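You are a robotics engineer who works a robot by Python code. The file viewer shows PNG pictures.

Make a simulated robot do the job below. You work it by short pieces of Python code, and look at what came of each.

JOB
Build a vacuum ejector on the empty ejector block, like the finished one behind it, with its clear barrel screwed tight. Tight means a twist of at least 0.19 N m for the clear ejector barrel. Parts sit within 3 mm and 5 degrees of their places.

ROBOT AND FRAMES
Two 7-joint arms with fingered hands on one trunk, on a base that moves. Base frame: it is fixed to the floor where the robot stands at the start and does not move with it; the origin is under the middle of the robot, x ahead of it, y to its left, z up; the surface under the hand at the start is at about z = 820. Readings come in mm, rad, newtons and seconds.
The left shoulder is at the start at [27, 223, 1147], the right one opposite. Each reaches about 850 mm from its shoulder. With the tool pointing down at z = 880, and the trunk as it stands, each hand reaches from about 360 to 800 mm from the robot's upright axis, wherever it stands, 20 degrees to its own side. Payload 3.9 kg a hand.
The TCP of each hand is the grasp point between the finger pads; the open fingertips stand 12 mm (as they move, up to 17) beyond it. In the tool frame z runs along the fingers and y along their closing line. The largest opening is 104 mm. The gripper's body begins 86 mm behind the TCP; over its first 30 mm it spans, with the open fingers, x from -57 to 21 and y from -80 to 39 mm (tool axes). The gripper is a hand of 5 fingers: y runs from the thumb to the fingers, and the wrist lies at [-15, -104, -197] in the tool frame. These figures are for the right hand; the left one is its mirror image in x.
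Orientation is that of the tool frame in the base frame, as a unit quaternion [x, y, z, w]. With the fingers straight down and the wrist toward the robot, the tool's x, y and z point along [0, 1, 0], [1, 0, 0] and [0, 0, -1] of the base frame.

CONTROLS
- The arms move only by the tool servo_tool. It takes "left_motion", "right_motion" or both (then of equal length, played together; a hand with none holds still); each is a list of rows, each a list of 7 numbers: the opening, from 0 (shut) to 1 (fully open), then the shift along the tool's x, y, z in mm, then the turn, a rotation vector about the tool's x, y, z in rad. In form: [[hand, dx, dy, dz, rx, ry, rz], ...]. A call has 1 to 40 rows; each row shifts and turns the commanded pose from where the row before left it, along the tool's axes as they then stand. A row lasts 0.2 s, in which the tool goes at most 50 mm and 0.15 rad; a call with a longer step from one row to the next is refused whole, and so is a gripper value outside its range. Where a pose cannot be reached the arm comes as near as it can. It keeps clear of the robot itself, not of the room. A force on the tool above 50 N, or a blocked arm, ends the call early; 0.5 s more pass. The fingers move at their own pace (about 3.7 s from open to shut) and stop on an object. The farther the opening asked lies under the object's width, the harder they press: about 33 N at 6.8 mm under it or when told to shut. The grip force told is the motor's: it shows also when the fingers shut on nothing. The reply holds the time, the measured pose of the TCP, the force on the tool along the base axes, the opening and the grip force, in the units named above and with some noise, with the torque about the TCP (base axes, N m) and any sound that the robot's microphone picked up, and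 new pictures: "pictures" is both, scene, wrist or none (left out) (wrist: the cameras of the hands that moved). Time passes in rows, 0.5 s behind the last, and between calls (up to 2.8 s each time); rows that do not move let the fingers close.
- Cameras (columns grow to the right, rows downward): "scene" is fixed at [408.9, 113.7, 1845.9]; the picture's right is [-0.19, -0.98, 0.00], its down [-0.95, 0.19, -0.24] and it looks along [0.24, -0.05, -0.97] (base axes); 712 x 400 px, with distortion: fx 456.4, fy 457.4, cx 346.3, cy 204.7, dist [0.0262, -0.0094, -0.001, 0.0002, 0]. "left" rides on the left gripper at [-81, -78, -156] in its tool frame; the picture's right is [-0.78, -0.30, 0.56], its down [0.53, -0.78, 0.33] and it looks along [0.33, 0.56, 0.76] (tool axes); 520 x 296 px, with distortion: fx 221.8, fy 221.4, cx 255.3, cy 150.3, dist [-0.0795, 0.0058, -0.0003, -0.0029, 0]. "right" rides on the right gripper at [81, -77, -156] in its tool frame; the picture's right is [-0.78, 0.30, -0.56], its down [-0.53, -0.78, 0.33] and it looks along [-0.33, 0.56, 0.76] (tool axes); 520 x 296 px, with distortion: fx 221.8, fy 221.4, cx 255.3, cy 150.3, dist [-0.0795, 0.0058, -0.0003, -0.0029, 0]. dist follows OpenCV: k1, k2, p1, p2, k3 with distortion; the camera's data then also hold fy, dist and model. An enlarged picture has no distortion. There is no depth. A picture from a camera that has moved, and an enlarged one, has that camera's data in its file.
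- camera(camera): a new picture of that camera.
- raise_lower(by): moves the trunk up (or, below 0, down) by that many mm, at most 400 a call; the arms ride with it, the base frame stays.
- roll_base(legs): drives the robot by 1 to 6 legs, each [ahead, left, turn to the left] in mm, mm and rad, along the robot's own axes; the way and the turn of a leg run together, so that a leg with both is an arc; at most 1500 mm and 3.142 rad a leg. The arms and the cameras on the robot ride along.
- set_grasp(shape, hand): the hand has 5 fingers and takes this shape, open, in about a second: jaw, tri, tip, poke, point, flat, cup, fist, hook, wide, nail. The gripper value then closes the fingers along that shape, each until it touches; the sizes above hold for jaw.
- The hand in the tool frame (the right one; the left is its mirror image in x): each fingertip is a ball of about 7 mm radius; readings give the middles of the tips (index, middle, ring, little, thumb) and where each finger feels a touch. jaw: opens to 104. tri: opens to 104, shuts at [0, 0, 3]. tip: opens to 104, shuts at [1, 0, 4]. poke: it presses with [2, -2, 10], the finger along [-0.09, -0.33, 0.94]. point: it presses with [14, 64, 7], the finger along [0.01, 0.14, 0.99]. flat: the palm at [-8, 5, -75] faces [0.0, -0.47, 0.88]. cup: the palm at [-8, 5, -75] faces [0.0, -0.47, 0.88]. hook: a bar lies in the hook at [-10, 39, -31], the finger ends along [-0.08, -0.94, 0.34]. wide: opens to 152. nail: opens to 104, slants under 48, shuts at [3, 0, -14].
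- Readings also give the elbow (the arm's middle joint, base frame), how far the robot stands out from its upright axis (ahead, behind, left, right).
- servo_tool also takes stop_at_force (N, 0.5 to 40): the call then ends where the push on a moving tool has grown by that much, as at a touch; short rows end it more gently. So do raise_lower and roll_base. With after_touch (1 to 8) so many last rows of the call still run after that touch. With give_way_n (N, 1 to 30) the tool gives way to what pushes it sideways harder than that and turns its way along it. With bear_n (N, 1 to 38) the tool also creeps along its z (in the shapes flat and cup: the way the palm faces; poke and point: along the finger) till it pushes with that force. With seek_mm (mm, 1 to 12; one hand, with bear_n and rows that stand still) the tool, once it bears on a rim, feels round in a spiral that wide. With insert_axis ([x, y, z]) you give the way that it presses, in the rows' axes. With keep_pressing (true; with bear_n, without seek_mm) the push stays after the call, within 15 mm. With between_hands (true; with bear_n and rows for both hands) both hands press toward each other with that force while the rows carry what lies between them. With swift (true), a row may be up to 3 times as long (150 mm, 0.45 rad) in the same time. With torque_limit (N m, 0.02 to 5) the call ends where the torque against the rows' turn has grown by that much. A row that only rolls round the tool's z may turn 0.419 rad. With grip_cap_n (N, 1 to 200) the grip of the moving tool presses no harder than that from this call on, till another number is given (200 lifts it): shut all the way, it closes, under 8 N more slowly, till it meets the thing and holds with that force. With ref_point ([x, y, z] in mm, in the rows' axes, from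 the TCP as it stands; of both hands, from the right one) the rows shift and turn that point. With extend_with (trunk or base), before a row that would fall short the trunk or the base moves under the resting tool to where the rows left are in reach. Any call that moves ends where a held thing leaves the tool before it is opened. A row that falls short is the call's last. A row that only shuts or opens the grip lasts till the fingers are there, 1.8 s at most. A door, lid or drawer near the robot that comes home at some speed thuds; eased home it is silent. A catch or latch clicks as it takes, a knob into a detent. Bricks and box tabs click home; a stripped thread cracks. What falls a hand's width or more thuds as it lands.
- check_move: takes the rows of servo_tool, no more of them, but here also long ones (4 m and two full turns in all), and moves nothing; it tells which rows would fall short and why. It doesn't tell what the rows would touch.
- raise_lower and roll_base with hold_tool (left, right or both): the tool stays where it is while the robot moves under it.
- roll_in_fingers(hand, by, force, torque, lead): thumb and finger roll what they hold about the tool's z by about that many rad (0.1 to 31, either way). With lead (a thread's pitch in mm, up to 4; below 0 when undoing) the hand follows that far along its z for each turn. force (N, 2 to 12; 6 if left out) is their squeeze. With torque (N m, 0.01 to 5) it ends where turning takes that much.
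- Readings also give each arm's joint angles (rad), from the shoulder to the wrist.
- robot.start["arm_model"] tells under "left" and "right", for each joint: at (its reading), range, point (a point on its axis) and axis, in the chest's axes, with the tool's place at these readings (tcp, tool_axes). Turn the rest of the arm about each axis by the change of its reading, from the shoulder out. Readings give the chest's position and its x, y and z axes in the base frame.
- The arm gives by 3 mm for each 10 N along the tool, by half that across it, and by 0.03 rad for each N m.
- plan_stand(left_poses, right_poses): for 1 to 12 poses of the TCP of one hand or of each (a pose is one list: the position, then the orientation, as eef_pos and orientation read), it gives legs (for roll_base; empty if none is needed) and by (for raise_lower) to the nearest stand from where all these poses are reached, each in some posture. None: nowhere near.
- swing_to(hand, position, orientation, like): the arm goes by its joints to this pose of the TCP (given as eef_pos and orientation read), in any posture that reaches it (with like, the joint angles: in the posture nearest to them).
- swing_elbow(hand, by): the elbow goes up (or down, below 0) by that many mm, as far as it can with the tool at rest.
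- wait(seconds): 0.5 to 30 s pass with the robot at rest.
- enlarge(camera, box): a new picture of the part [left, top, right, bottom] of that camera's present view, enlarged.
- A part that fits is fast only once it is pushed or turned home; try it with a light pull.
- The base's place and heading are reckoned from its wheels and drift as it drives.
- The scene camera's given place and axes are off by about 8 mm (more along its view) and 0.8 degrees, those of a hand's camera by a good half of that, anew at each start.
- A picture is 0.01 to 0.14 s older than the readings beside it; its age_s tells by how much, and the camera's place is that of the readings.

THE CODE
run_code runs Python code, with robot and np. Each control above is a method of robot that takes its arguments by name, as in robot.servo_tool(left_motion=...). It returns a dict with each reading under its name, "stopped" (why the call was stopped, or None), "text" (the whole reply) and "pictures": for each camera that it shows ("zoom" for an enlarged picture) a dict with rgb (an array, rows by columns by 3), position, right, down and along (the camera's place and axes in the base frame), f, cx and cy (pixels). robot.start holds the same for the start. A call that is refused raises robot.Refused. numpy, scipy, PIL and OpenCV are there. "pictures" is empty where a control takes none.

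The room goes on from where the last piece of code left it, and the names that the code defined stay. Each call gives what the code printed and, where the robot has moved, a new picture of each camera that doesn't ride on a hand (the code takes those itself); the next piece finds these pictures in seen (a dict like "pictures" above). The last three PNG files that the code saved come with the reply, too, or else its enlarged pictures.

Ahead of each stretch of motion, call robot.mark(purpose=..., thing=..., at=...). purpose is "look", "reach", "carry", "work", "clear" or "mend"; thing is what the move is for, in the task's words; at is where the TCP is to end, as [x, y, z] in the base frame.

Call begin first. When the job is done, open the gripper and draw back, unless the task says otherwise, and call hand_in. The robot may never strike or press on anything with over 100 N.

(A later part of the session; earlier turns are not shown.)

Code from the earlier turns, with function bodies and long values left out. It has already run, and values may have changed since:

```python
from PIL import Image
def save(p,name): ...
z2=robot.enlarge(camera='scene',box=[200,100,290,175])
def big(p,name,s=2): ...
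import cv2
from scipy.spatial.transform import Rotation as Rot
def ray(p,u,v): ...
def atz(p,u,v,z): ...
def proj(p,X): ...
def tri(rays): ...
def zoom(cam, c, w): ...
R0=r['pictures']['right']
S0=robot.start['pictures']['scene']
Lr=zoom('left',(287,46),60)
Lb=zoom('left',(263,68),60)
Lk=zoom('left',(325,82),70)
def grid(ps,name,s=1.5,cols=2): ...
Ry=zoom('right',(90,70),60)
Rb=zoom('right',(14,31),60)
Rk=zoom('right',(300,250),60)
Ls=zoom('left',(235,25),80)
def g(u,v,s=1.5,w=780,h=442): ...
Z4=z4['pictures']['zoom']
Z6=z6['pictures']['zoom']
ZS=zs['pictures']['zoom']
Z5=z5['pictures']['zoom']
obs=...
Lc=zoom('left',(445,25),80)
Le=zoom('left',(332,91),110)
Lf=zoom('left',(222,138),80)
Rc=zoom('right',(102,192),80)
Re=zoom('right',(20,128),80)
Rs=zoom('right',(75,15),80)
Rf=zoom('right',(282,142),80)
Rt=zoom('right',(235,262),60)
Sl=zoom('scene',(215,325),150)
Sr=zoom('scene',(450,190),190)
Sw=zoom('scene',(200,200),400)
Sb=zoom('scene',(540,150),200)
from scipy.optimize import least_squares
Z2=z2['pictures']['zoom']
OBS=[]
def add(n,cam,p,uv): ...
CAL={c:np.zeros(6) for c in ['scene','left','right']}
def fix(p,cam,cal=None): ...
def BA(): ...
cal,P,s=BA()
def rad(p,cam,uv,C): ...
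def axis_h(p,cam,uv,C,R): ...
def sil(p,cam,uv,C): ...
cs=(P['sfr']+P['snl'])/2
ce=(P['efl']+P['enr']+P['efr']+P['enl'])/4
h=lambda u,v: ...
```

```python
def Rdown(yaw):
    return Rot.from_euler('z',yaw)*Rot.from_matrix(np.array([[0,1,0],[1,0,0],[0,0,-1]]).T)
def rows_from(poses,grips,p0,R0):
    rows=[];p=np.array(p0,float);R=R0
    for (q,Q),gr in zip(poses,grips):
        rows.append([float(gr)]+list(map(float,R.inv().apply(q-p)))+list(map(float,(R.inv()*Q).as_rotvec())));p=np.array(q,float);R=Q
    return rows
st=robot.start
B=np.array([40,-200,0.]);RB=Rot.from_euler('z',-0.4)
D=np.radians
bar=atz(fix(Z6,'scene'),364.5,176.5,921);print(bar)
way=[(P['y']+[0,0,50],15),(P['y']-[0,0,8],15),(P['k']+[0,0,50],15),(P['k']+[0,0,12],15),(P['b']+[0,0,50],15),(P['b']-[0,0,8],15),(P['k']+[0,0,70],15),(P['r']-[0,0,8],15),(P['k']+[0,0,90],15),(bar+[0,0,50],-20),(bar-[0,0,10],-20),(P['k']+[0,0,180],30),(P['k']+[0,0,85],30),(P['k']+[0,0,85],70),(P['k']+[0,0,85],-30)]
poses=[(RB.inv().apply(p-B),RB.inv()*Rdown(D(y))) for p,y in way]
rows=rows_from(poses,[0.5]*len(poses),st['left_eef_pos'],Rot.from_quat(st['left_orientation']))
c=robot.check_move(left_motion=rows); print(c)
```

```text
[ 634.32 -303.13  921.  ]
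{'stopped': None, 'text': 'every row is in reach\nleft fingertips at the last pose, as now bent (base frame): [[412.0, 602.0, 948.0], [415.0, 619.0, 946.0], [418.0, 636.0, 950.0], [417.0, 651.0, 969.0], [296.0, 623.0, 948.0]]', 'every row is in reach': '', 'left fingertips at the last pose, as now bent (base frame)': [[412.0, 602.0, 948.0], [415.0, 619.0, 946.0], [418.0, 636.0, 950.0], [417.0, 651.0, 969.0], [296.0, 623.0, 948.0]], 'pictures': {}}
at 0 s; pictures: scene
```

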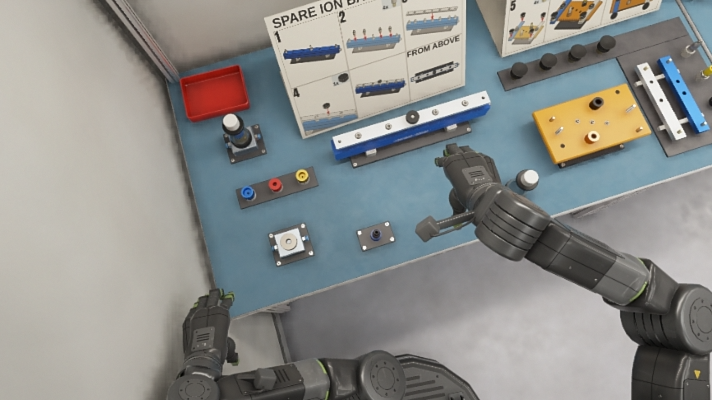

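```python
robot.mark(purpose='reach',thing='yellow nozzle (stand clear of the wall)',at=[578,-57,980])
st=robot.roll_base(legs=[[79.5,-189.3,-0.4]])
print(st['text'])
L1=robot.camera(camera='left')['pictures']['left'];R1=robot.camera(camera='right')['pictures']['right']
big(L1,'l.png');big(R1,'r.png')
```

```text
clock: 2.3
left_eef_pos: [576.2, -56.4, 980.7]
left_orientation: [0.832, 0.555, -0.001, -0.001]
left_force: [-0.1, 0.3, -0.5]
left_wrist_torque: [0.03, 0.03, 0.02]
left_width: 103.6
left_gripper_force: 0.0
left_shape: jaw
left_fingertips: [[-6.5, 58.0, 2.5], [10.5, 59.1, 4.0], [28.6, 59.8, -0.7], [42.5, 56.9, -18.4], [0.3, -59.4, 2.5]]
left_joint angles: [1.133, -0.41, 0.909, 2.147, -0.653, -2.012, -1.147]
left_elbow: [359.6, -216.6, 1011.8]
right_eef_pos: [553.1, -513.9, 1083.4]
right_orientation: [0.833, 0.553, -0.002, -0.001]
right_force: [0.1, 0.1, 0.0]
right_wrist_torque: [0.06, -0.01, 0.0]
right_width: 103.7
right_gripper_force: 0.1
right_shape: jaw
right_fingertips: [[6.0, 57.6, 2.6], [-11.4, 59.4, 3.8], [-28.3, 59.0, 0.0], [-42.9, 56.9, -19.4], [1.1, -59.0, 1.3]]
right_joint angles: [1.651, 0.4, -1.161, 1.457, -2.15, 1.623, -2.22]
right_elbow: [218.6, -641.5, 1161.1]
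trunk travel left (down, up): [-263.0, 128.0]
robot x, y, heading: [36.5, -201.2, -0.397]
stands out: [672.0, 387.0, 407.0, 411.0]
chest position: [28.3, -196.7, 1148.6]
chest axes: [[0.9207, -0.3853, -0.0623], [0.3861, 0.9225, -0.0001], [0.0575, -0.024, 0.9981]]
at 2 s; pictures: scene, l.png, r.png
```

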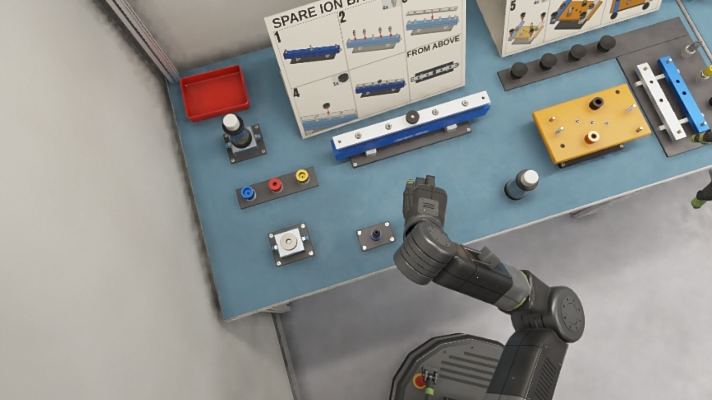

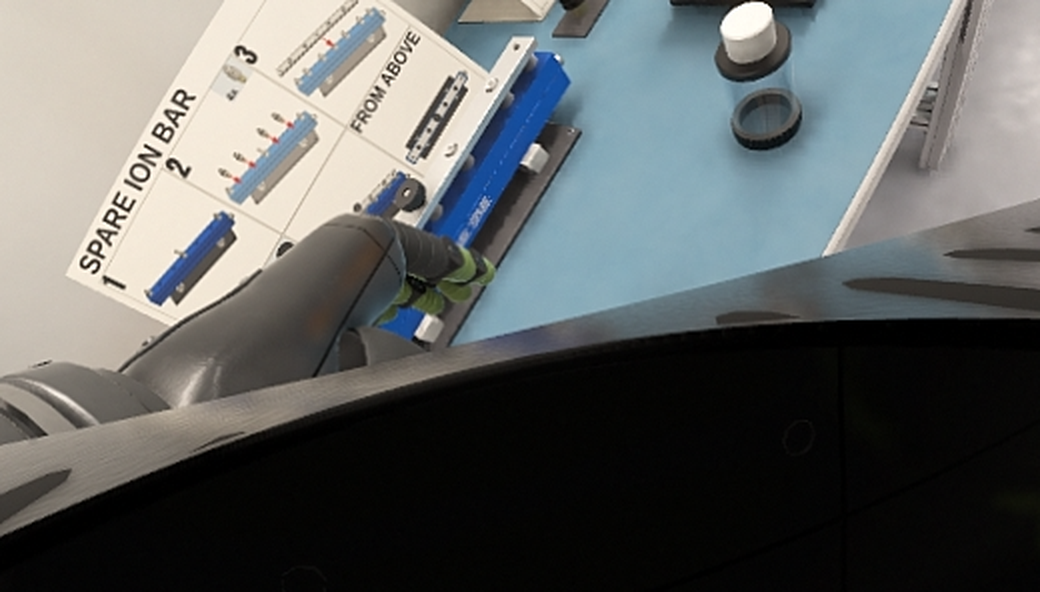

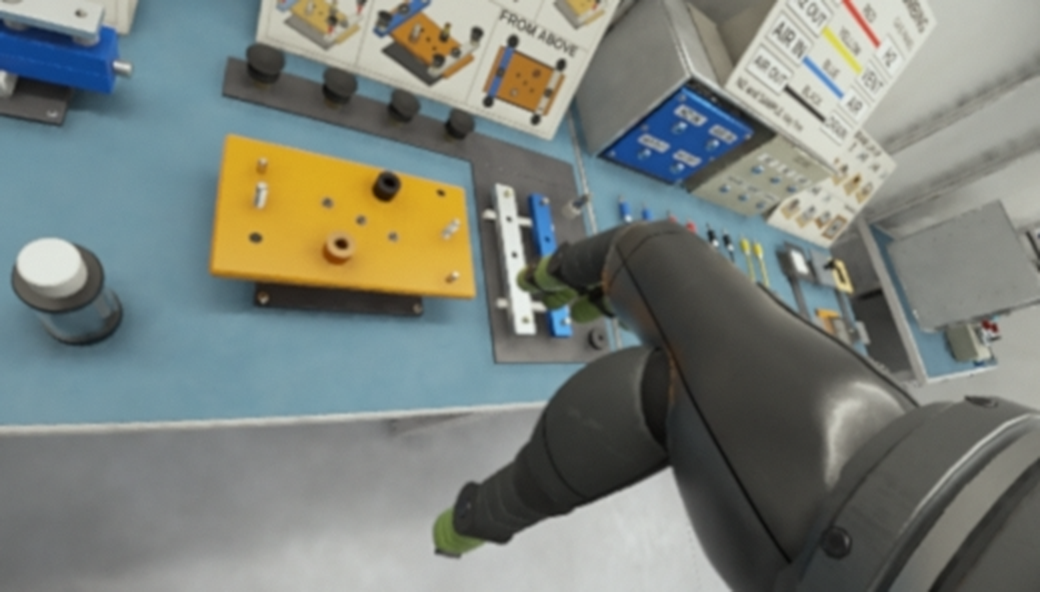

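```python
Lbar=zoom('left',(380,40),140);Rbar=zoom('right',(35,145),110);Sbar=zoom('scene',(521,184),90)
grid([Lbar,Rbar],'g1.png',1.5);big(Sbar,'g2.png',2)
robot.mark(purpose='reach',thing='yellow nozzle',at=[753,174,900])
st=robot.set_grasp(shape='tri',hand='left')
def show(st):
    print('stopped:',st['stopped'])
    for ln in st['text'].split('\n'):
        if not ln.startswith(('right_','chest axes','stands','trunk','robot x')): print(ln)
show(st)
```

```text
stopped: None
clock: 3.2
left_eef_pos: [576.3, -56.2, 980.8]
left_orientation: [0.832, 0.555, -0.001, -0.001]
left_force: [0.4, 0.3, 0.2]
left_wrist_torque: [0.0, -0.02, 0.0]
left_width: 101.9
left_gripper_force: 0.1
left_shape: tri
left_fingertips: [[-8.8, 58.0, 3.3], [10.2, 58.8, 4.3], [24.6, -7.9, -50.6], [36.8, -9.3, -56.5], [0.3, -59.4, 2.5]]
left_joint angles: [1.133, -0.41, 0.909, 2.147, -0.653, -2.012, -1.147]
left_elbow: [359.6, -216.6, 1011.8]
chest position: [28.3, -196.8, 1148.6]
at 3 s; pictures: scene, g1.png, g2.png
```

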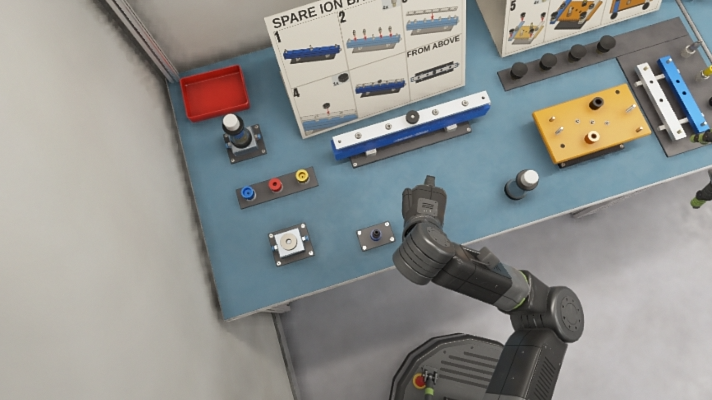

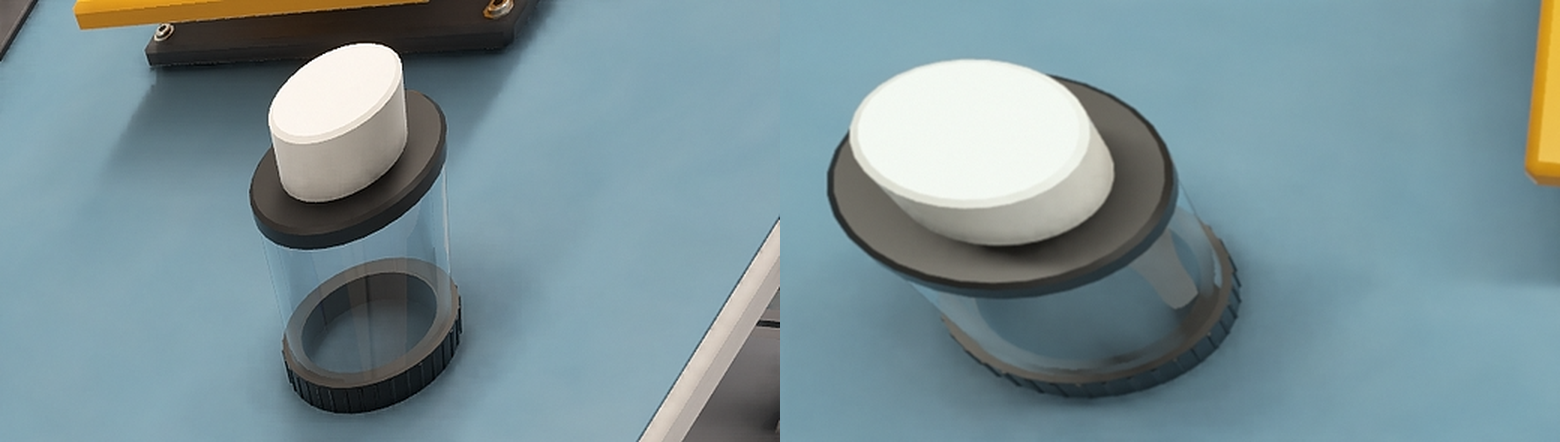

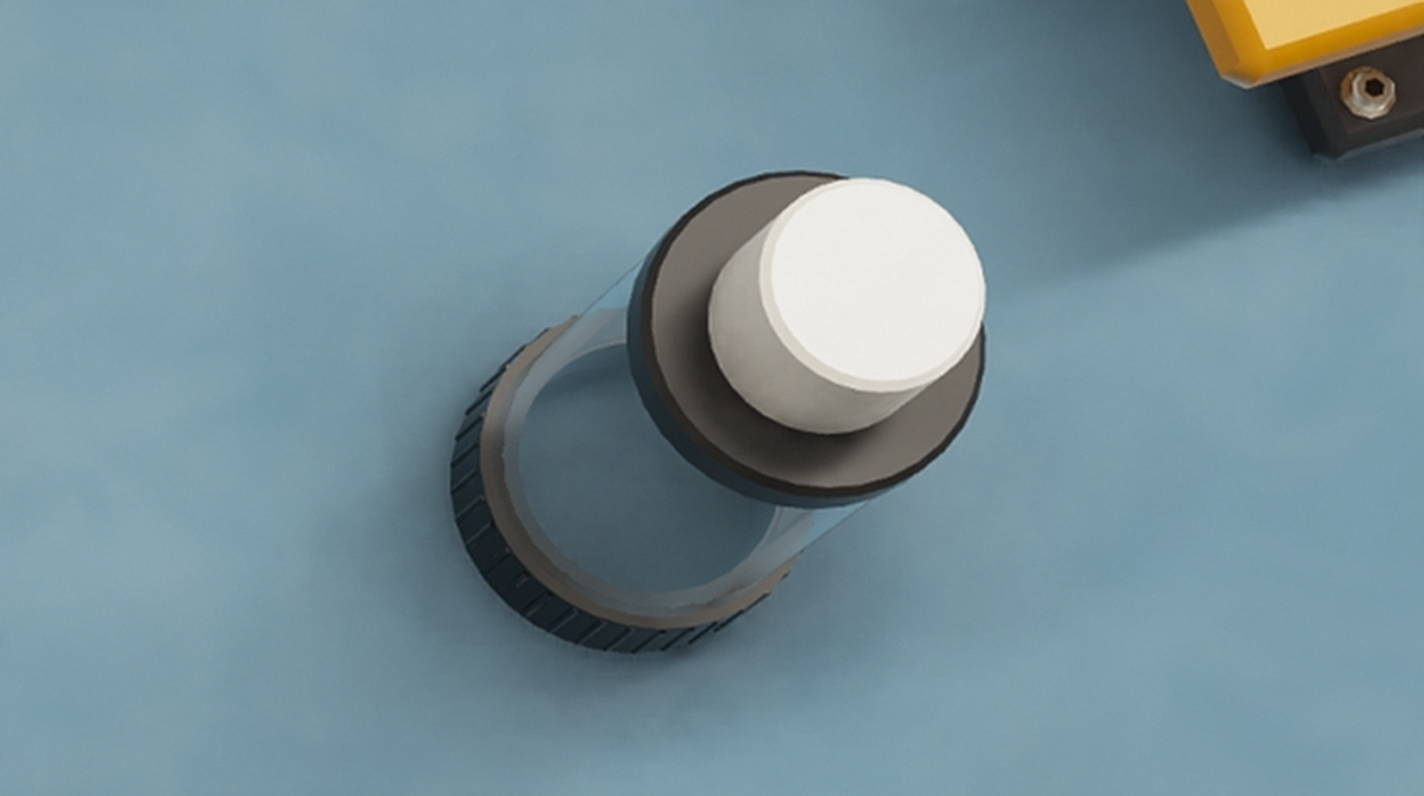

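```python
from scipy.spatial.transform import Slerp
from math import comb
def cur(st): return np.array(st['left_eef_pos'],float),Rot.from_quat(st['left_orientation'])
def path(st,ctrl,R1,grip,vmax=38,wmax=0.12,n=None,tail=0):
    p0,R0=cur(st);pts=[p0]+[np.array(c,float) for c in ctrl];m=len(pts)-1
    ts=np.linspace(0,1,400);C=sum(comb(m,i)*((ts**i)*(1-ts)**(m-i))[:,None]*pts[i] for i in range(m+1))
    S=np.r_[0,np.cumsum(np.linalg.norm(np.diff(C,axis=0),axis=1))]
    ang=(R0.inv()*R1).magnitude()
    n=n or max(2,int(np.ceil(1.5*max(S[-1]/vmax,ang/wmax))))
    u=np.linspace(0,1,n+1)[1:];u=u*u*(3-2*u)
    sl=Slerp([0,1],Rot.concatenate([R0,R1]))
    poses=[(np.array([np.interp(a*S[-1],S,C[:,k]) for k in range(3)]),sl(min(a,1))) for a in u]
    return rows_from(poses,[grip]*n,p0,R0)+[[grip,0,0,0,0,0,0]]*tail
YAW=D(25);RN=Rdown(YAW)
tgt=P['y']+[0,0,45]
rows=path(st,[[730,160,985],tgt],RN,0.5)
print(len(rows),robot.check_move(left_motion=rows)['text'])
robot.mark(purpose='reach',thing='yellow nozzle',at=list(map(float,tgt)))
st=robot.servo_tool(left_motion=rows);show(st)
L2=robot.camera(camera='left')['pictures']['left'];big(L2,'l.png');st2=st
```

```text
13 every row is in reach
left fingertips at the last pose, as now bent (base frame): [[809.0, 191.0, 899.0], [802.0, 207.0, 898.0], [735.0, 193.0, 953.0], [729.0, 204.0, 958.0], [699.0, 149.0, 900.0]]
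stopped: None
clock: 7.2
left_eef_pos: [752.2, 173.4, 902.5]
left_orientation: [0.541, 0.841, 0.0, 0.001]
left_force: [-0.3, -0.2, -0.4]
left_wrist_torque: [0.0, -0.01, 0.01]
left_width: 51.3
left_gripper_force: 0.1
left_shape: tri
left_fingertips: [[-9.3, 33.5, 4.4], [9.1, 33.3, 3.1], [24.7, -7.2, -55.7], [36.4, -8.4, -61.9], [-0.2, -34.8, 2.8]]
left_joint angles: [1.045, 0.218, 0.923, 1.314, -0.539, -1.405, -0.267]
left_elbow: [429.3, -30.9, 977.9]
left joints allow a turn about the tool's z of: [1.396, -1.396]
chest position: [28.8, -196.8, 1148.5]
at 7 s; pictures: scene, l.png
```

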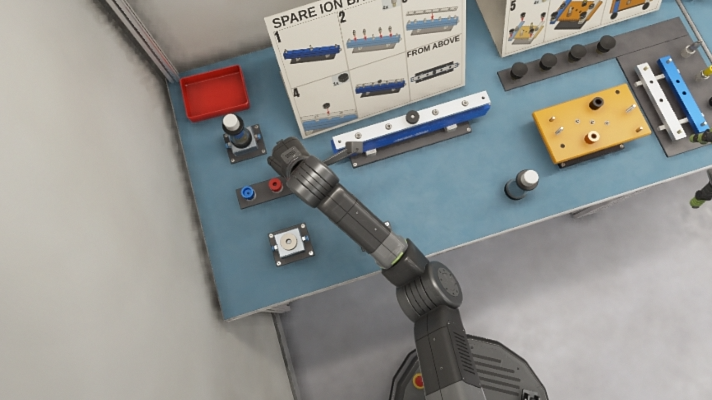

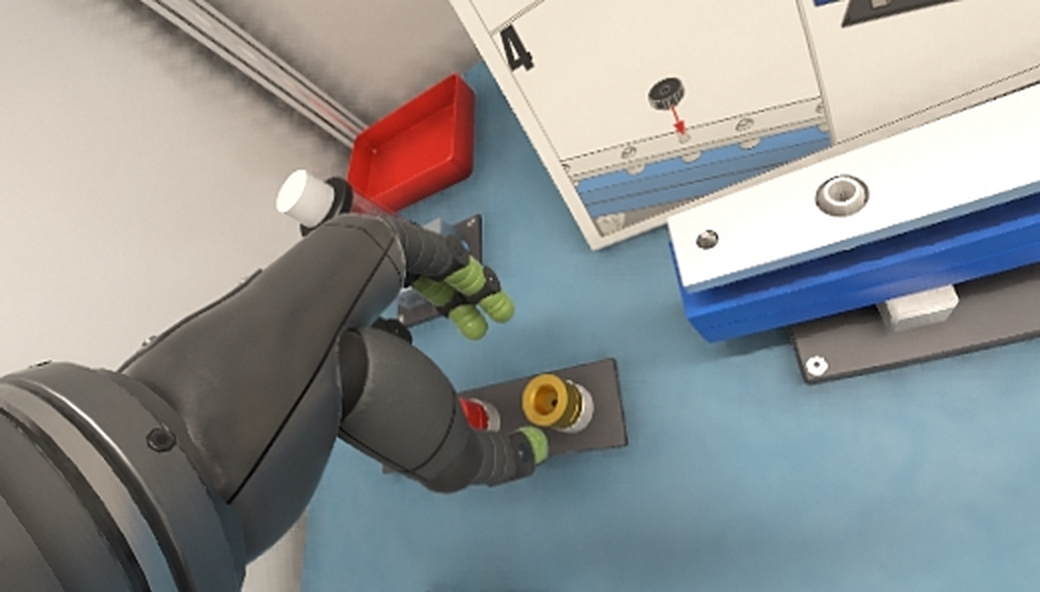

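```python
def circ(C,r,R=None,n=72):
    a=np.linspace(0,2*np.pi,n,endpoint=False);c=np.stack([r*np.cos(a),r*np.sin(a),0*a],1)
    return np.array(C)+(c if R is None else R.apply(c))
def overlay(p,cam,curves,name,s=2.5,balls=()):
    q=fix(p,cam);im=cv2.resize(p['rgb'],None,fx=s,fy=s,interpolation=cv2.INTER_CUBIC)
    for c in curves:
        for u,v in proj(q,c): cv2.circle(im,(int(round((u+.5)*s-.5)),int(round((v+.5)*s-.5))),1,(255,0,255),-1)
    for b in balls:
        d=b-q['position'];d/=np.linalg.norm(d)
        Rb_=Rot.align_vectors([d],[[0,0,1]])[0]
        for u,v in proj(q,circ(b,7,Rb_,36)): cv2.circle(im,(int(round((u+.5)*s-.5)),int(round((v+.5)*s-.5))),1,(255,0,0),-1)
    Image.fromarray(im).save(name)
def tips(st):
    p,R=cur(st);return p+R.apply(np.array(st['left_fingertips']))
A2=zoom('left',(268,185),190);B2=zoom('left',(280,200),80)
overlay(A2,'left',[circ(P['y'],13.3)],'g1.png',balls=tips(st)[[0,1,4]])
overlay(B2,'left',[circ(P['y'],13.3),circ(P['y']-[0,0,20],13.3),circ(P['y']-[0,0,32],14)],'g2.png')
```

```text
at 7 s; pictures: g1.png, g2.png
```

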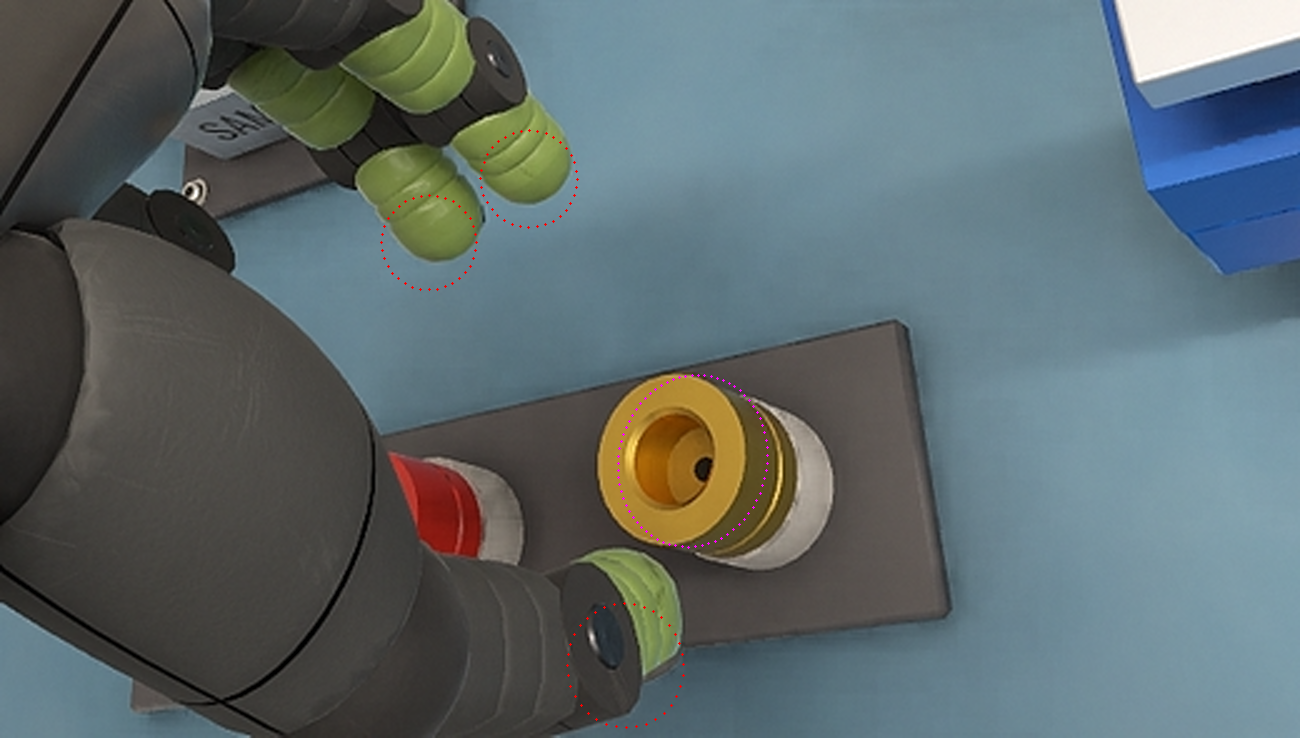

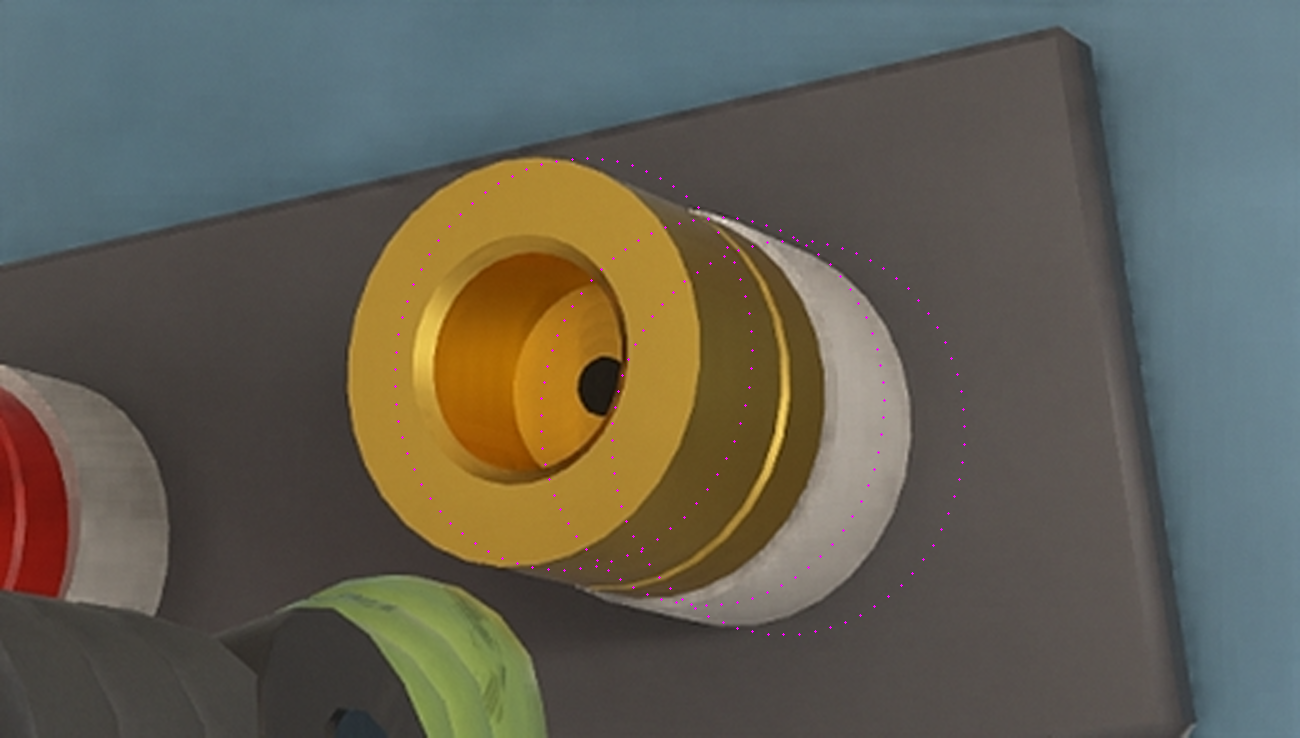

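```python
C2=zoom('left',(400,140),200);D2=zoom('left',(190,110),120);Si=zoom('scene',(355,150),90)
grid([C2,D2],'g1.png',1.5);save(Si,'g2.png');big(R0,'g3.png',3)
print(Si['position'],Si['right'])
for i in range(4):
    q=robot.camera(camera='left')['pictures']['left'];print(q['position'],*[np.array2string(q[k],precision=4) for k in ('right','along')])
```

```text
[ 408.9  113.7 1845.9] [-0.19 -0.98  0.  ]
[ 717.    66.2 1058.7] [ 0.0547 -0.8295 -0.5558] [ 0.3657  0.5346 -0.7618]
[ 717.    66.2 1058.7] [ 0.0547 -0.8295 -0.5558] [ 0.3657  0.5346 -0.7618]
[ 717.    66.2 1058.7] [ 0.0547 -0.8295 -0.5558] [ 0.3657  0.5346 -0.7618]
[ 717.    66.2 1058.7] [ 0.0547 -0.8295 -0.5558] [ 0.3657  0.5346 -0.7618]
at 7 s; pictures: g1.png, g2.png, g3.png
```

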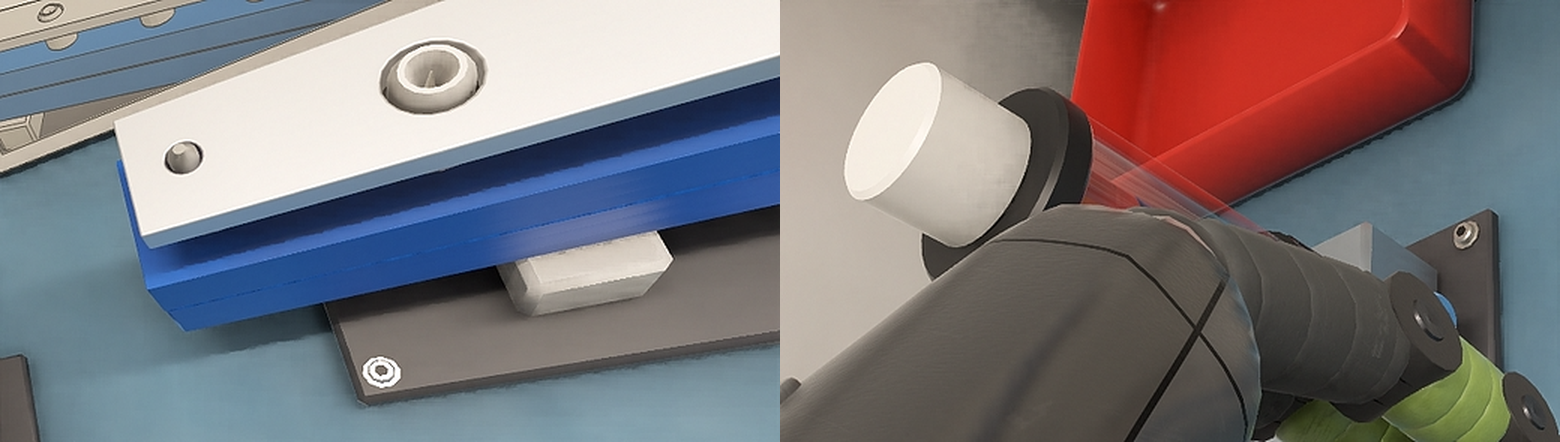

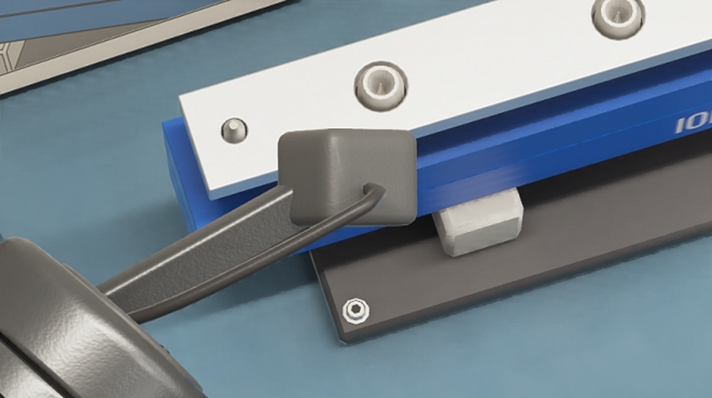

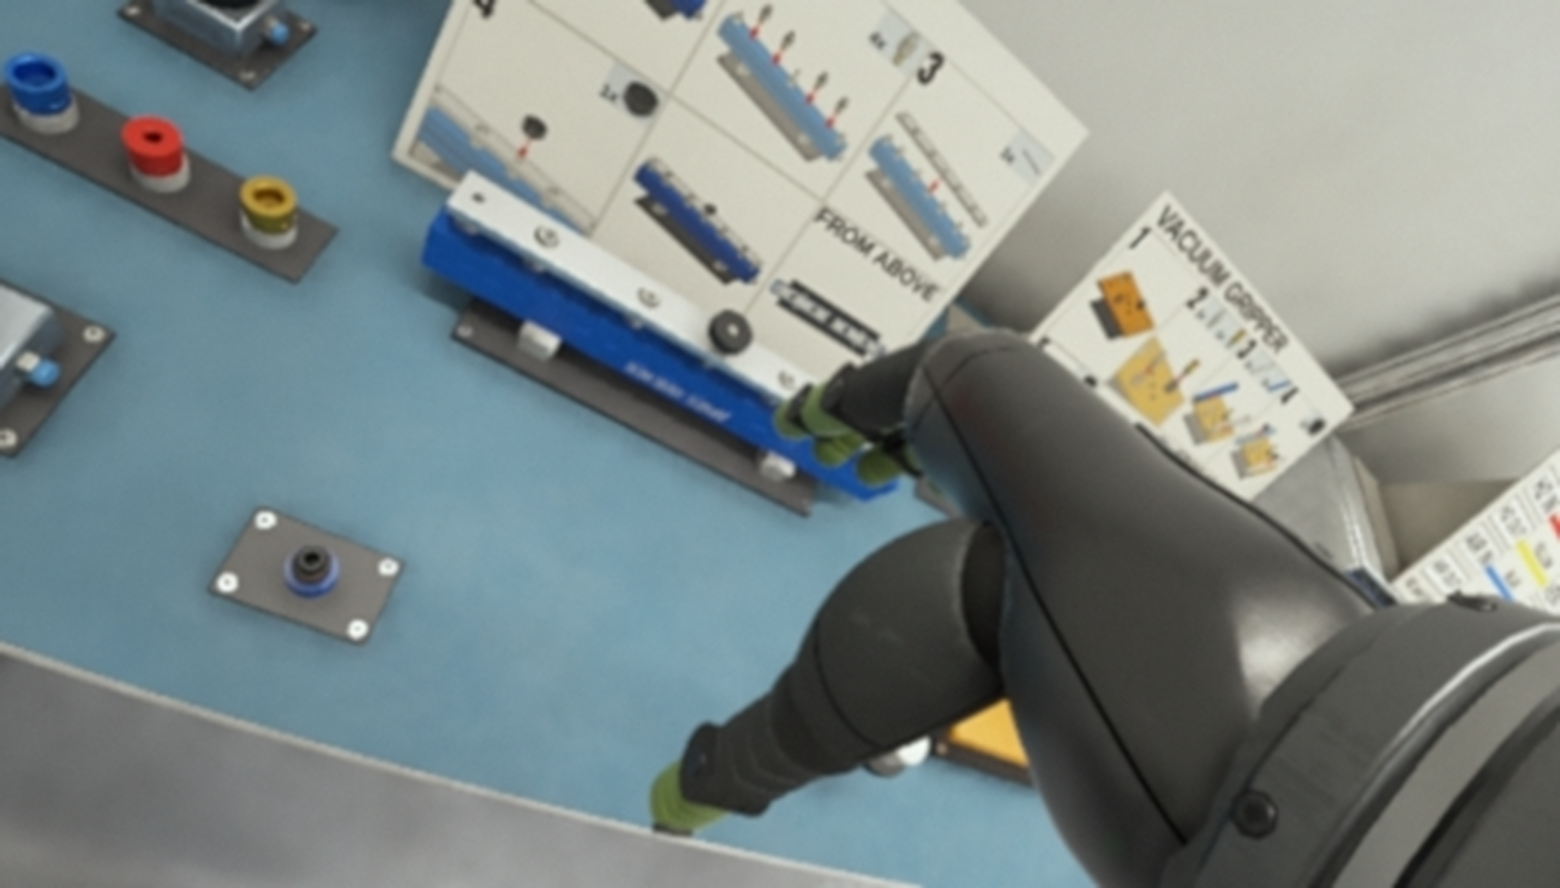

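```python
s25=lambda u,v,s=2.5:((u+.5)/s-.5,(v+.5)/s-.5)
O=[]  # name, cam, pic, uv, capture, sigma
for n,c,p,uv in OBS:
    if n=='bar' and c=='right': continue
    O.append((n,c,p,uv,'S' if c=='scene' else c[0]+'0',0.7))
def ob(n,c,p,uv,cap,sg=0.7): O.append((n,c,p,uv,cap,sg))
ob('bar','left',Lbar,g(335,90),'l1');ob('bar','right',Rbar,g(967,129),'r1');ob('bar','scene',Sbar,h(876,280),'S')
ob('y','left',B2,s25(524,362),'l2');ob('y','left',A2,s25(672,460),'l2')
ob('ion1','left',C2,g(381.5,370),'l2');ob('ion1','scene',Si,(356,309.5),'S');ob('ion1','right',R0,s25(465,330,3),'r0')
ob('ion2','left',C2,g(183.5,157),'l2');ob('ion2','scene',Si,(234,130.5),'S');ob('ion2','right',R0,s25(478,198,3),'r0')
ob('ion3','left',C2,g(433,65),'l2');ob('ion3','scene',Si,(381.5,80),'S')
ob('sfr','left',D2,g(1462,231),'l2');ob('stop','left',D2,g(889,129),'l2');ob('stop','scene',ZS,(295.5,93),'S');ob('stop','scene',Z2,(277,108),'S')
ob('snr','left',A2,s25(189,190),'l2')
FT=[(tips(st2)[0],'left',A2,s25(526,160),'l2',2.0),(tips(st2)[1],'left',A2,s25(438,217),'l2',2.0)]
def BA2(verbose=True):
    names=sorted({o[0] for o in O});caps=sorted({o[4] for o in O}-{'S'})
    X0=[P[n] if n in P else tri([ray(fix(o[2],o[1]),*o[3]) for o in O if o[0]==n])[0] for n in names]
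    cams=list(CAL);nc=len(caps)
    def unpack(x):
        return {c:x[6*i:6*i+6] for i,c in enumerate(cams)},x[18:21],{c:x[21+6*i:27+6*i] for i,c in enumerate(caps)},{n:x[21+6*nc+3*i:24+6*nc+3*i] for i,n in enumerate(names)}
    def res(x):
        cal,dr,cp,Q=unpack(x);r=[]
        for n,c,p,uv,cap,sg in O:
            X=Q[n]
            if cap in('S','l0','r0'): X=X+[dr[0]-dr[2]*X[1],dr[1]+dr[2]*X[0],0]
            r+=list((proj(fix(p,c,{c:cal[c]+cp.get(cap,0)}),X)[0]-uv)/sg)
        for X,c,p,uv,cap,sg in FT: r+=list((proj(fix(p,c,cal),X)[0]-uv)/sg)
        for c in cams:
            s=(6,0.012) if c=='scene' else (3.5,0.007)
            r+=list(cal[c][:3]/s[0])+list(cal[c][3:]/s[1])
        r+=list(dr/[3,3,0.005])
        for c in caps: r+=list(cp[c][:3]/0.4)+list(cp[c][3:]/0.0015)
        zz=np.array([Q[n][2] for n in names if len(n)==3 and n[0] in 'es' and n[1] in 'fn']); r+=list((zz-zz.mean())/0.2)+[(zz.mean()-827.5)/3]
        zz=np.array([Q[n][2] for n in names if len(n)==3 and n[0] in 'c']); r+=list((zz-zz.mean())/0.2)
        zz=np.array([Q[n][2] for n in 'yrb']); r+=list((zz-zz.mean())/0.2)
        return np.array(r)
    s=least_squares(res,np.concatenate([CAL[c] for c in cams]+[np.zeros(3+6*nc)]+X0),x_scale='jac',max_nfev=15)
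    cal,dr,cp,Q=unpack(s.x);sd=unpack(np.sqrt(np.diag(np.linalg.inv(s.jac.T@s.jac))))
    for c in cal: print(c,cal[c][:3],np.degrees(cal[c][3:]),'sd',sd[0][c][:3])
    print('drift',dr*[1,1,1000],'cost',s.cost)
    for n in Q: print(n,Q[n],sd[3][n])
    if verbose: print([(O[i//2][0],O[i//2][4],round(v,1)) for i,v in enumerate(s.fun[:2*len(O)]) if abs(v)>2], s.fun[2*len(O):2*len(O)+2*len(FT)])
    return cal,Q
cal,Q=BA2()
```

```text
scene [-48.14 -35.72   0.38] [-1.8   1.52  0.57] sd [3.54 3.25 2.27]
left [-6.82  9.85  0.89] [1.52 2.74 0.49] sd [0.65 0.66 1.63]
right [ 8.62 -5.18  4.31] [-1.89 -1.67  0.55] sd [1.59 1.54 1.71]
drift [ -3.52   5.57 -15.01] cost 7051.330547661524
b [731.17 302.9  858.53] [0.94 1.25 1.59]
bar [ 631.6  -304.44  921.69] [1.71 1.24 1.8 ]
cfl [596.51  71.59 832.15] [0.93 0.85 1.65]
cfr [603.66   6.55 832.25] [1.02 0.84 1.66]
cnl [561.19  67.78 832.08] [0.92 0.86 1.65]
cnr [568.43   2.25 832.61] [1.01 0.86 1.66]
efl [627.83 269.19 832.73] [0.89 1.08 1.64]
efr [636.56 194.64 832.68] [0.86 0.96 1.64]
enl [563.6  262.61 832.72] [0.9  1.04 1.64]
enr [572.16 188.26 832.64] [0.85 0.93 1.64]
ion1 [758.64  49.48 825.08] [1.42 1.03 3.63]
ion2 [790.95  81.43 906.05] [1.28 1.02 2.09]
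ion3 [800.83  36.43 899.78] [1.42 1.02 2.24]
k [602.65 230.19 866.45] [0.88 1.   1.62]
r [737.78 238.63 858.23] [0.94 1.14 1.58]
sfr [892.11 256.76 831.37] [1.31 1.5  1.64]
snl [818.89 327.74 832.32] [1.11 1.48 1.65]
snr [823.44 256.28 836.07] [1.12 1.34 1.64]
stop [868.98 301.51 939.66] [1.13 1.49 1.49]
y [747.62 173.95 857.11] [0.96 1.05 1.57]
[('y', 'l0', np.float64(6.7)), ('y', 'l0', np.float64(4.1)), ('y', 'r0', np.float64(14.2)), ('y', 'S', np.float64(5.6)), ('y', 'S', np.float64(-6.1)), ('b', 'l0', np.float64(-3.2)), ('b', 'r0', np.float64(5.3)), ('b', 'S', np.float64(-2.8)), ('cnr', 'S', np.float64(-2.1)), ('cfl', 'l0', np.float64(2.3)), ('cnl', 'l0', np.float64(2.4)), ('cfl', 'r0', np.float64(-2.3)), ('cnl', 'r0', np.float64(-2.2)), ('enl', 'S', np.float64(-2.0)), ('enl', 'S', np.float64(2.0)), ('efl', 'l0', np.float64(-2.9)), ('enr', 'l0', np.float64(-2.8)), ('enl', 'l0', np.float64(-3.2)), ('sfr', 'S', np.float64(11.6)), ('sfr', 'S', np.float64(-5.0)), ('snr', 'S', np.float64(-5.7)), ('snr', 'S', np.float64(11.9)), ('snl', 'r0', np.float64(-2.7)), ('snr', 'r0', np.float64(-27.0)), ('snr', 'r0', np.float64(-11.6)), ('sfr', 'r0', np.float64(15.9)), ('sfr', 'r0', np.float64(6.6)), ('snr', 'l0', np.float64(-8.5)), ('snr', 'l0', np.float64(2.4)), ('snl', 'l0', np.float64(-4.3)), ('y', 'l2', np.float64(-13.8)), ('y', 'l2', np.float64(5.6)), ('y', 'l2', np.float64(-5.8)), ('y', 'l2', np.float64(2.3)), ('ion1', 'S', np.float64(-2.0)), ('ion2', 'l2', np.float64(4.8)), ('ion2', 'l2', np.float64(-5.3)), ('ion2', 'S', np.float64(-4.6)), ('ion2', 'S', np.float64(4.3)), ('ion2', 'r0', np.float64(-2.2)), ('sfr', 'l2', np.float64(-33.7)), ('sfr', 'l2', np.float64(9.0)), ('snr', 'l2', np.float64(93.8)), ('snr', 'l2', np.float64(-25.8))] [ 1.57 -2.05 -1.58 -0.01]
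at 7 s; pictures: none, as the robot has not moved
```

```python
o=O.pop();O.append(('snl',)+o[1:])
cal,Q=BA2()
```

```text
scene [-3.93 -1.9  -5.17] [ 0.37 -1.17 -0.42] sd [3.4  3.12 2.23]
left [ 3.68  3.88 -6.92] [ 0.17 -0.02 -0.04] sd [0.65 0.67 1.62]
right [-0.11 -1.03  0.3 ] [ 0.11 -0.32  0.09] sd [1.6  1.55 1.66]
drift [ 1.65 -0.03 -2.73] cost 26.62942303823915
b [733.42 306.78 855.84] [0.93 1.31 1.55]
bar [ 633.04 -302.43  922.44] [1.73 1.23 1.79]
cfl [599.37  71.54 826.11] [0.92 0.88 1.62]
cfr [607.43   6.15 826.1 ] [1.03 0.87 1.63]
cnl [563.56  67.2  826.15] [0.91 0.88 1.62]
cnr [571.69   1.74 826.04] [1.02 0.88 1.63]
efl [630.03 271.75 826.72] [0.87 1.12 1.61]
efr [639.17 196.19 826.79] [0.85 1.   1.61]
enl [564.41 263.58 826.67] [0.88 1.07 1.61]
enr [573.76 188.29 826.68] [0.83 0.96 1.61]
ion1 [762.6   51.56 828.22] [1.35 1.04 3.08]
ion2 [791.71  80.62 912.23] [1.28 1.09 2.05]
ion3 [798.06  37.6  914.1 ] [1.62 1.07 2.71]
k [602.   230.31 864.52] [0.86 1.03 1.58]
r [740.28 241.98 855.69] [0.92 1.2  1.54]
sfr [902.27 269.03 826.75] [1.33 1.61 1.61]
snl [827.19 336.35 826.62] [1.12 1.56 1.62]
snr [836.74 261.03 826.61] [1.15 1.42 1.61]
stop [864.86 303.27 955.34] [1.09 1.54 1.44]
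y [749.24 177.81 855.73] [0.94 1.11 1.53]
[] [ 1.02 -0.65 -1.11  0.48]
at 7 s; pictures: none, as the robot has not moved
```

```python
CAL.update(cal);P.update(Q)
tgt=P['y']+[0,0,-5]
robot.mark(purpose='reach',thing='yellow nozzle',at=list(map(float,tgt)))
st=robot.servo_tool(left_motion=path(st,[tgt+[0,0,35],tgt],RN,0.42,vmax=16));show(st);st3=st
A3=zoom('left',(262,190),150)
overlay(A3,'left',[circ(P['y'],13.3),circ(P['y']-[0,0,20],13.3)],'g1.png',balls=tips(st)[[0,1,4]])
```

```text
stopped: None
clock: 8.6
left_eef_pos: [749.9, 178.2, 849.6]
left_orientation: [0.537, 0.844, -0.002, 0.0]
left_force: [0.6, -0.2, -0.5]
left_wrist_torque: [0.0, 0.01, 0.02]
left_width: 43.5
left_gripper_force: 0.1
left_shape: tri
left_fingertips: [[-8.2, 29.0, 3.7], [8.4, 29.0, 4.6], [24.7, -7.2, -55.7], [36.4, -8.4, -61.9], [-0.7, -29.9, 3.2]]
left_joint angles: [0.972, 0.202, 0.981, 1.274, -0.511, -1.297, -0.258]
left_elbow: [415.0, -30.1, 957.6]
left joints allow a turn about the tool's z of: [1.396, -1.396]
chest position: [28.7, -196.7, 1148.8]
at 9 s; pictures: scene, g1.png
```

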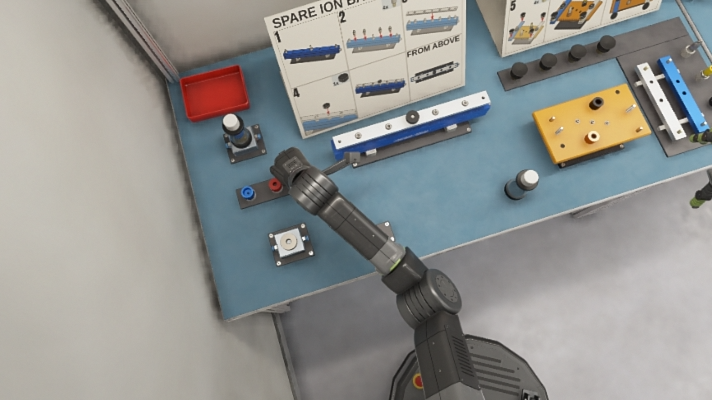

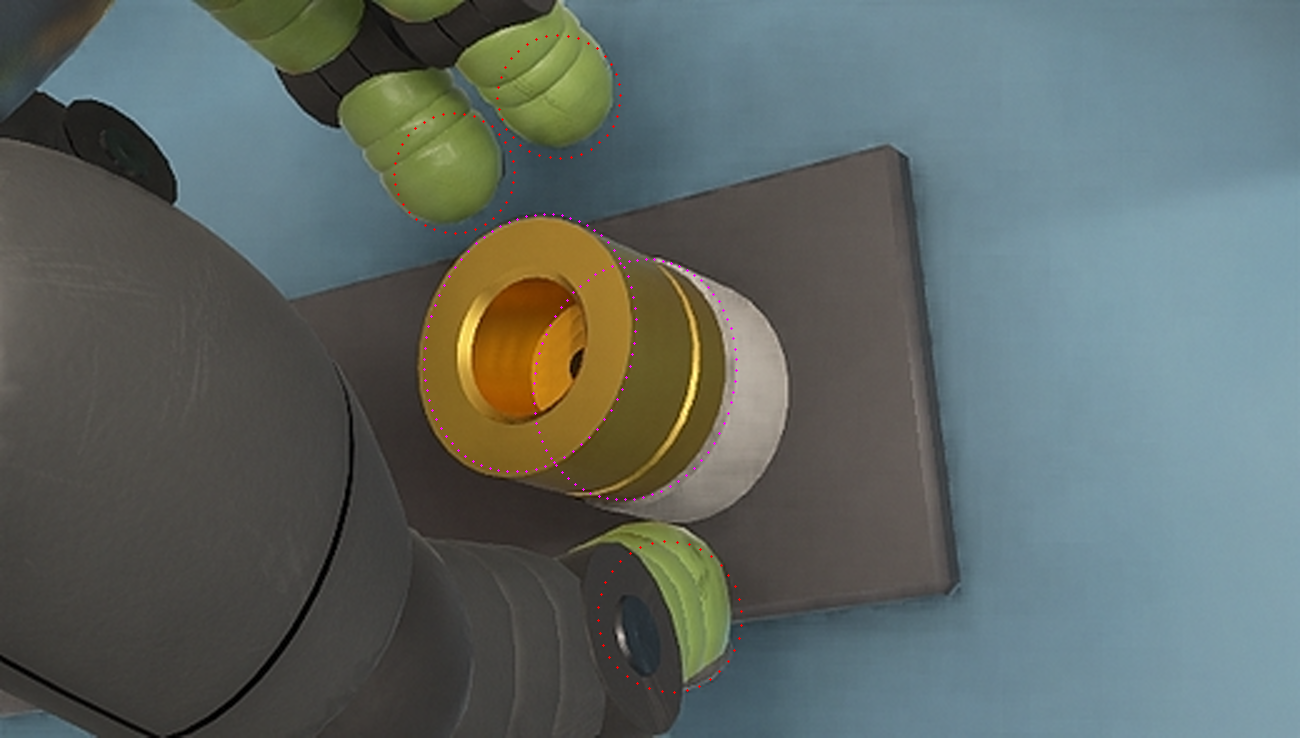

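```python
CMD={'left_eef_pos':np.array([750.0,178.6,849.8]),'left_orientation':RN.as_quat()}
def do(rows,**kw):
    global st
    st=robot.servo_tool(left_motion=rows,**kw)
    p,R=cur(CMD)
    for r_ in rows: p=p+R.apply(r_[1:4]);R=R*Rot.from_rotvec(r_[4:7])
    if st['stopped'] or 'bear_n' in kw or 'give_way_n' in kw: p,R=cur(st)
    CMD['left_eef_pos']=p;CMD['left_orientation']=R.as_quat()
    show(st);print('cmd',p);return st
do([[0.0,0,0,0,0,0,0]]*2,grip_cap_n=20);st4=st
A4=zoom('left',(262,190),150)
overlay(A4,'left',[circ(P['y'],13.3),circ(P['y']-[0,0,19],13.3)],'g1.png',balls=tips(st)[[0,1,4]])
```

```text
stopped: None
clock: 10.9
left_eef_pos: [750.0, 177.9, 849.7]
left_orientation: [0.537, 0.844, -0.001, 0.001]
left_force: [0.9, 0.1, 1.3]
left_mean force: [-0.21, -0.01, 0.47]
left_wrist_torque: [-0.02, 0.01, -0.01]
left_width: 18.3
left_gripper_force: 14.2
left_shape: tri
left_fingertips: [[-8.2, 13.6, 3.6], [9.5, 12.3, 4.3], [24.8, -7.2, -63.0], [36.0, -6.9, -68.5], [-1.0, -20.9, 3.3]]
left_touch: [[-7.1, 8.8, 4.1], [7.9, 7.7, 3.8], -, -, [-1.8, -15.2, 2.8]]
left_joint angles: [0.972, 0.202, 0.981, 1.272, -0.511, -1.295, -0.258]
left_elbow: [415.0, -30.1, 957.6]
left joints allow a turn about the tool's z of: [1.396, -1.396]
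chest position: [28.5, -196.9, 1148.9]
cmd [750.  178.6 849.8]
at 11 s; pictures: scene, g1.png
```

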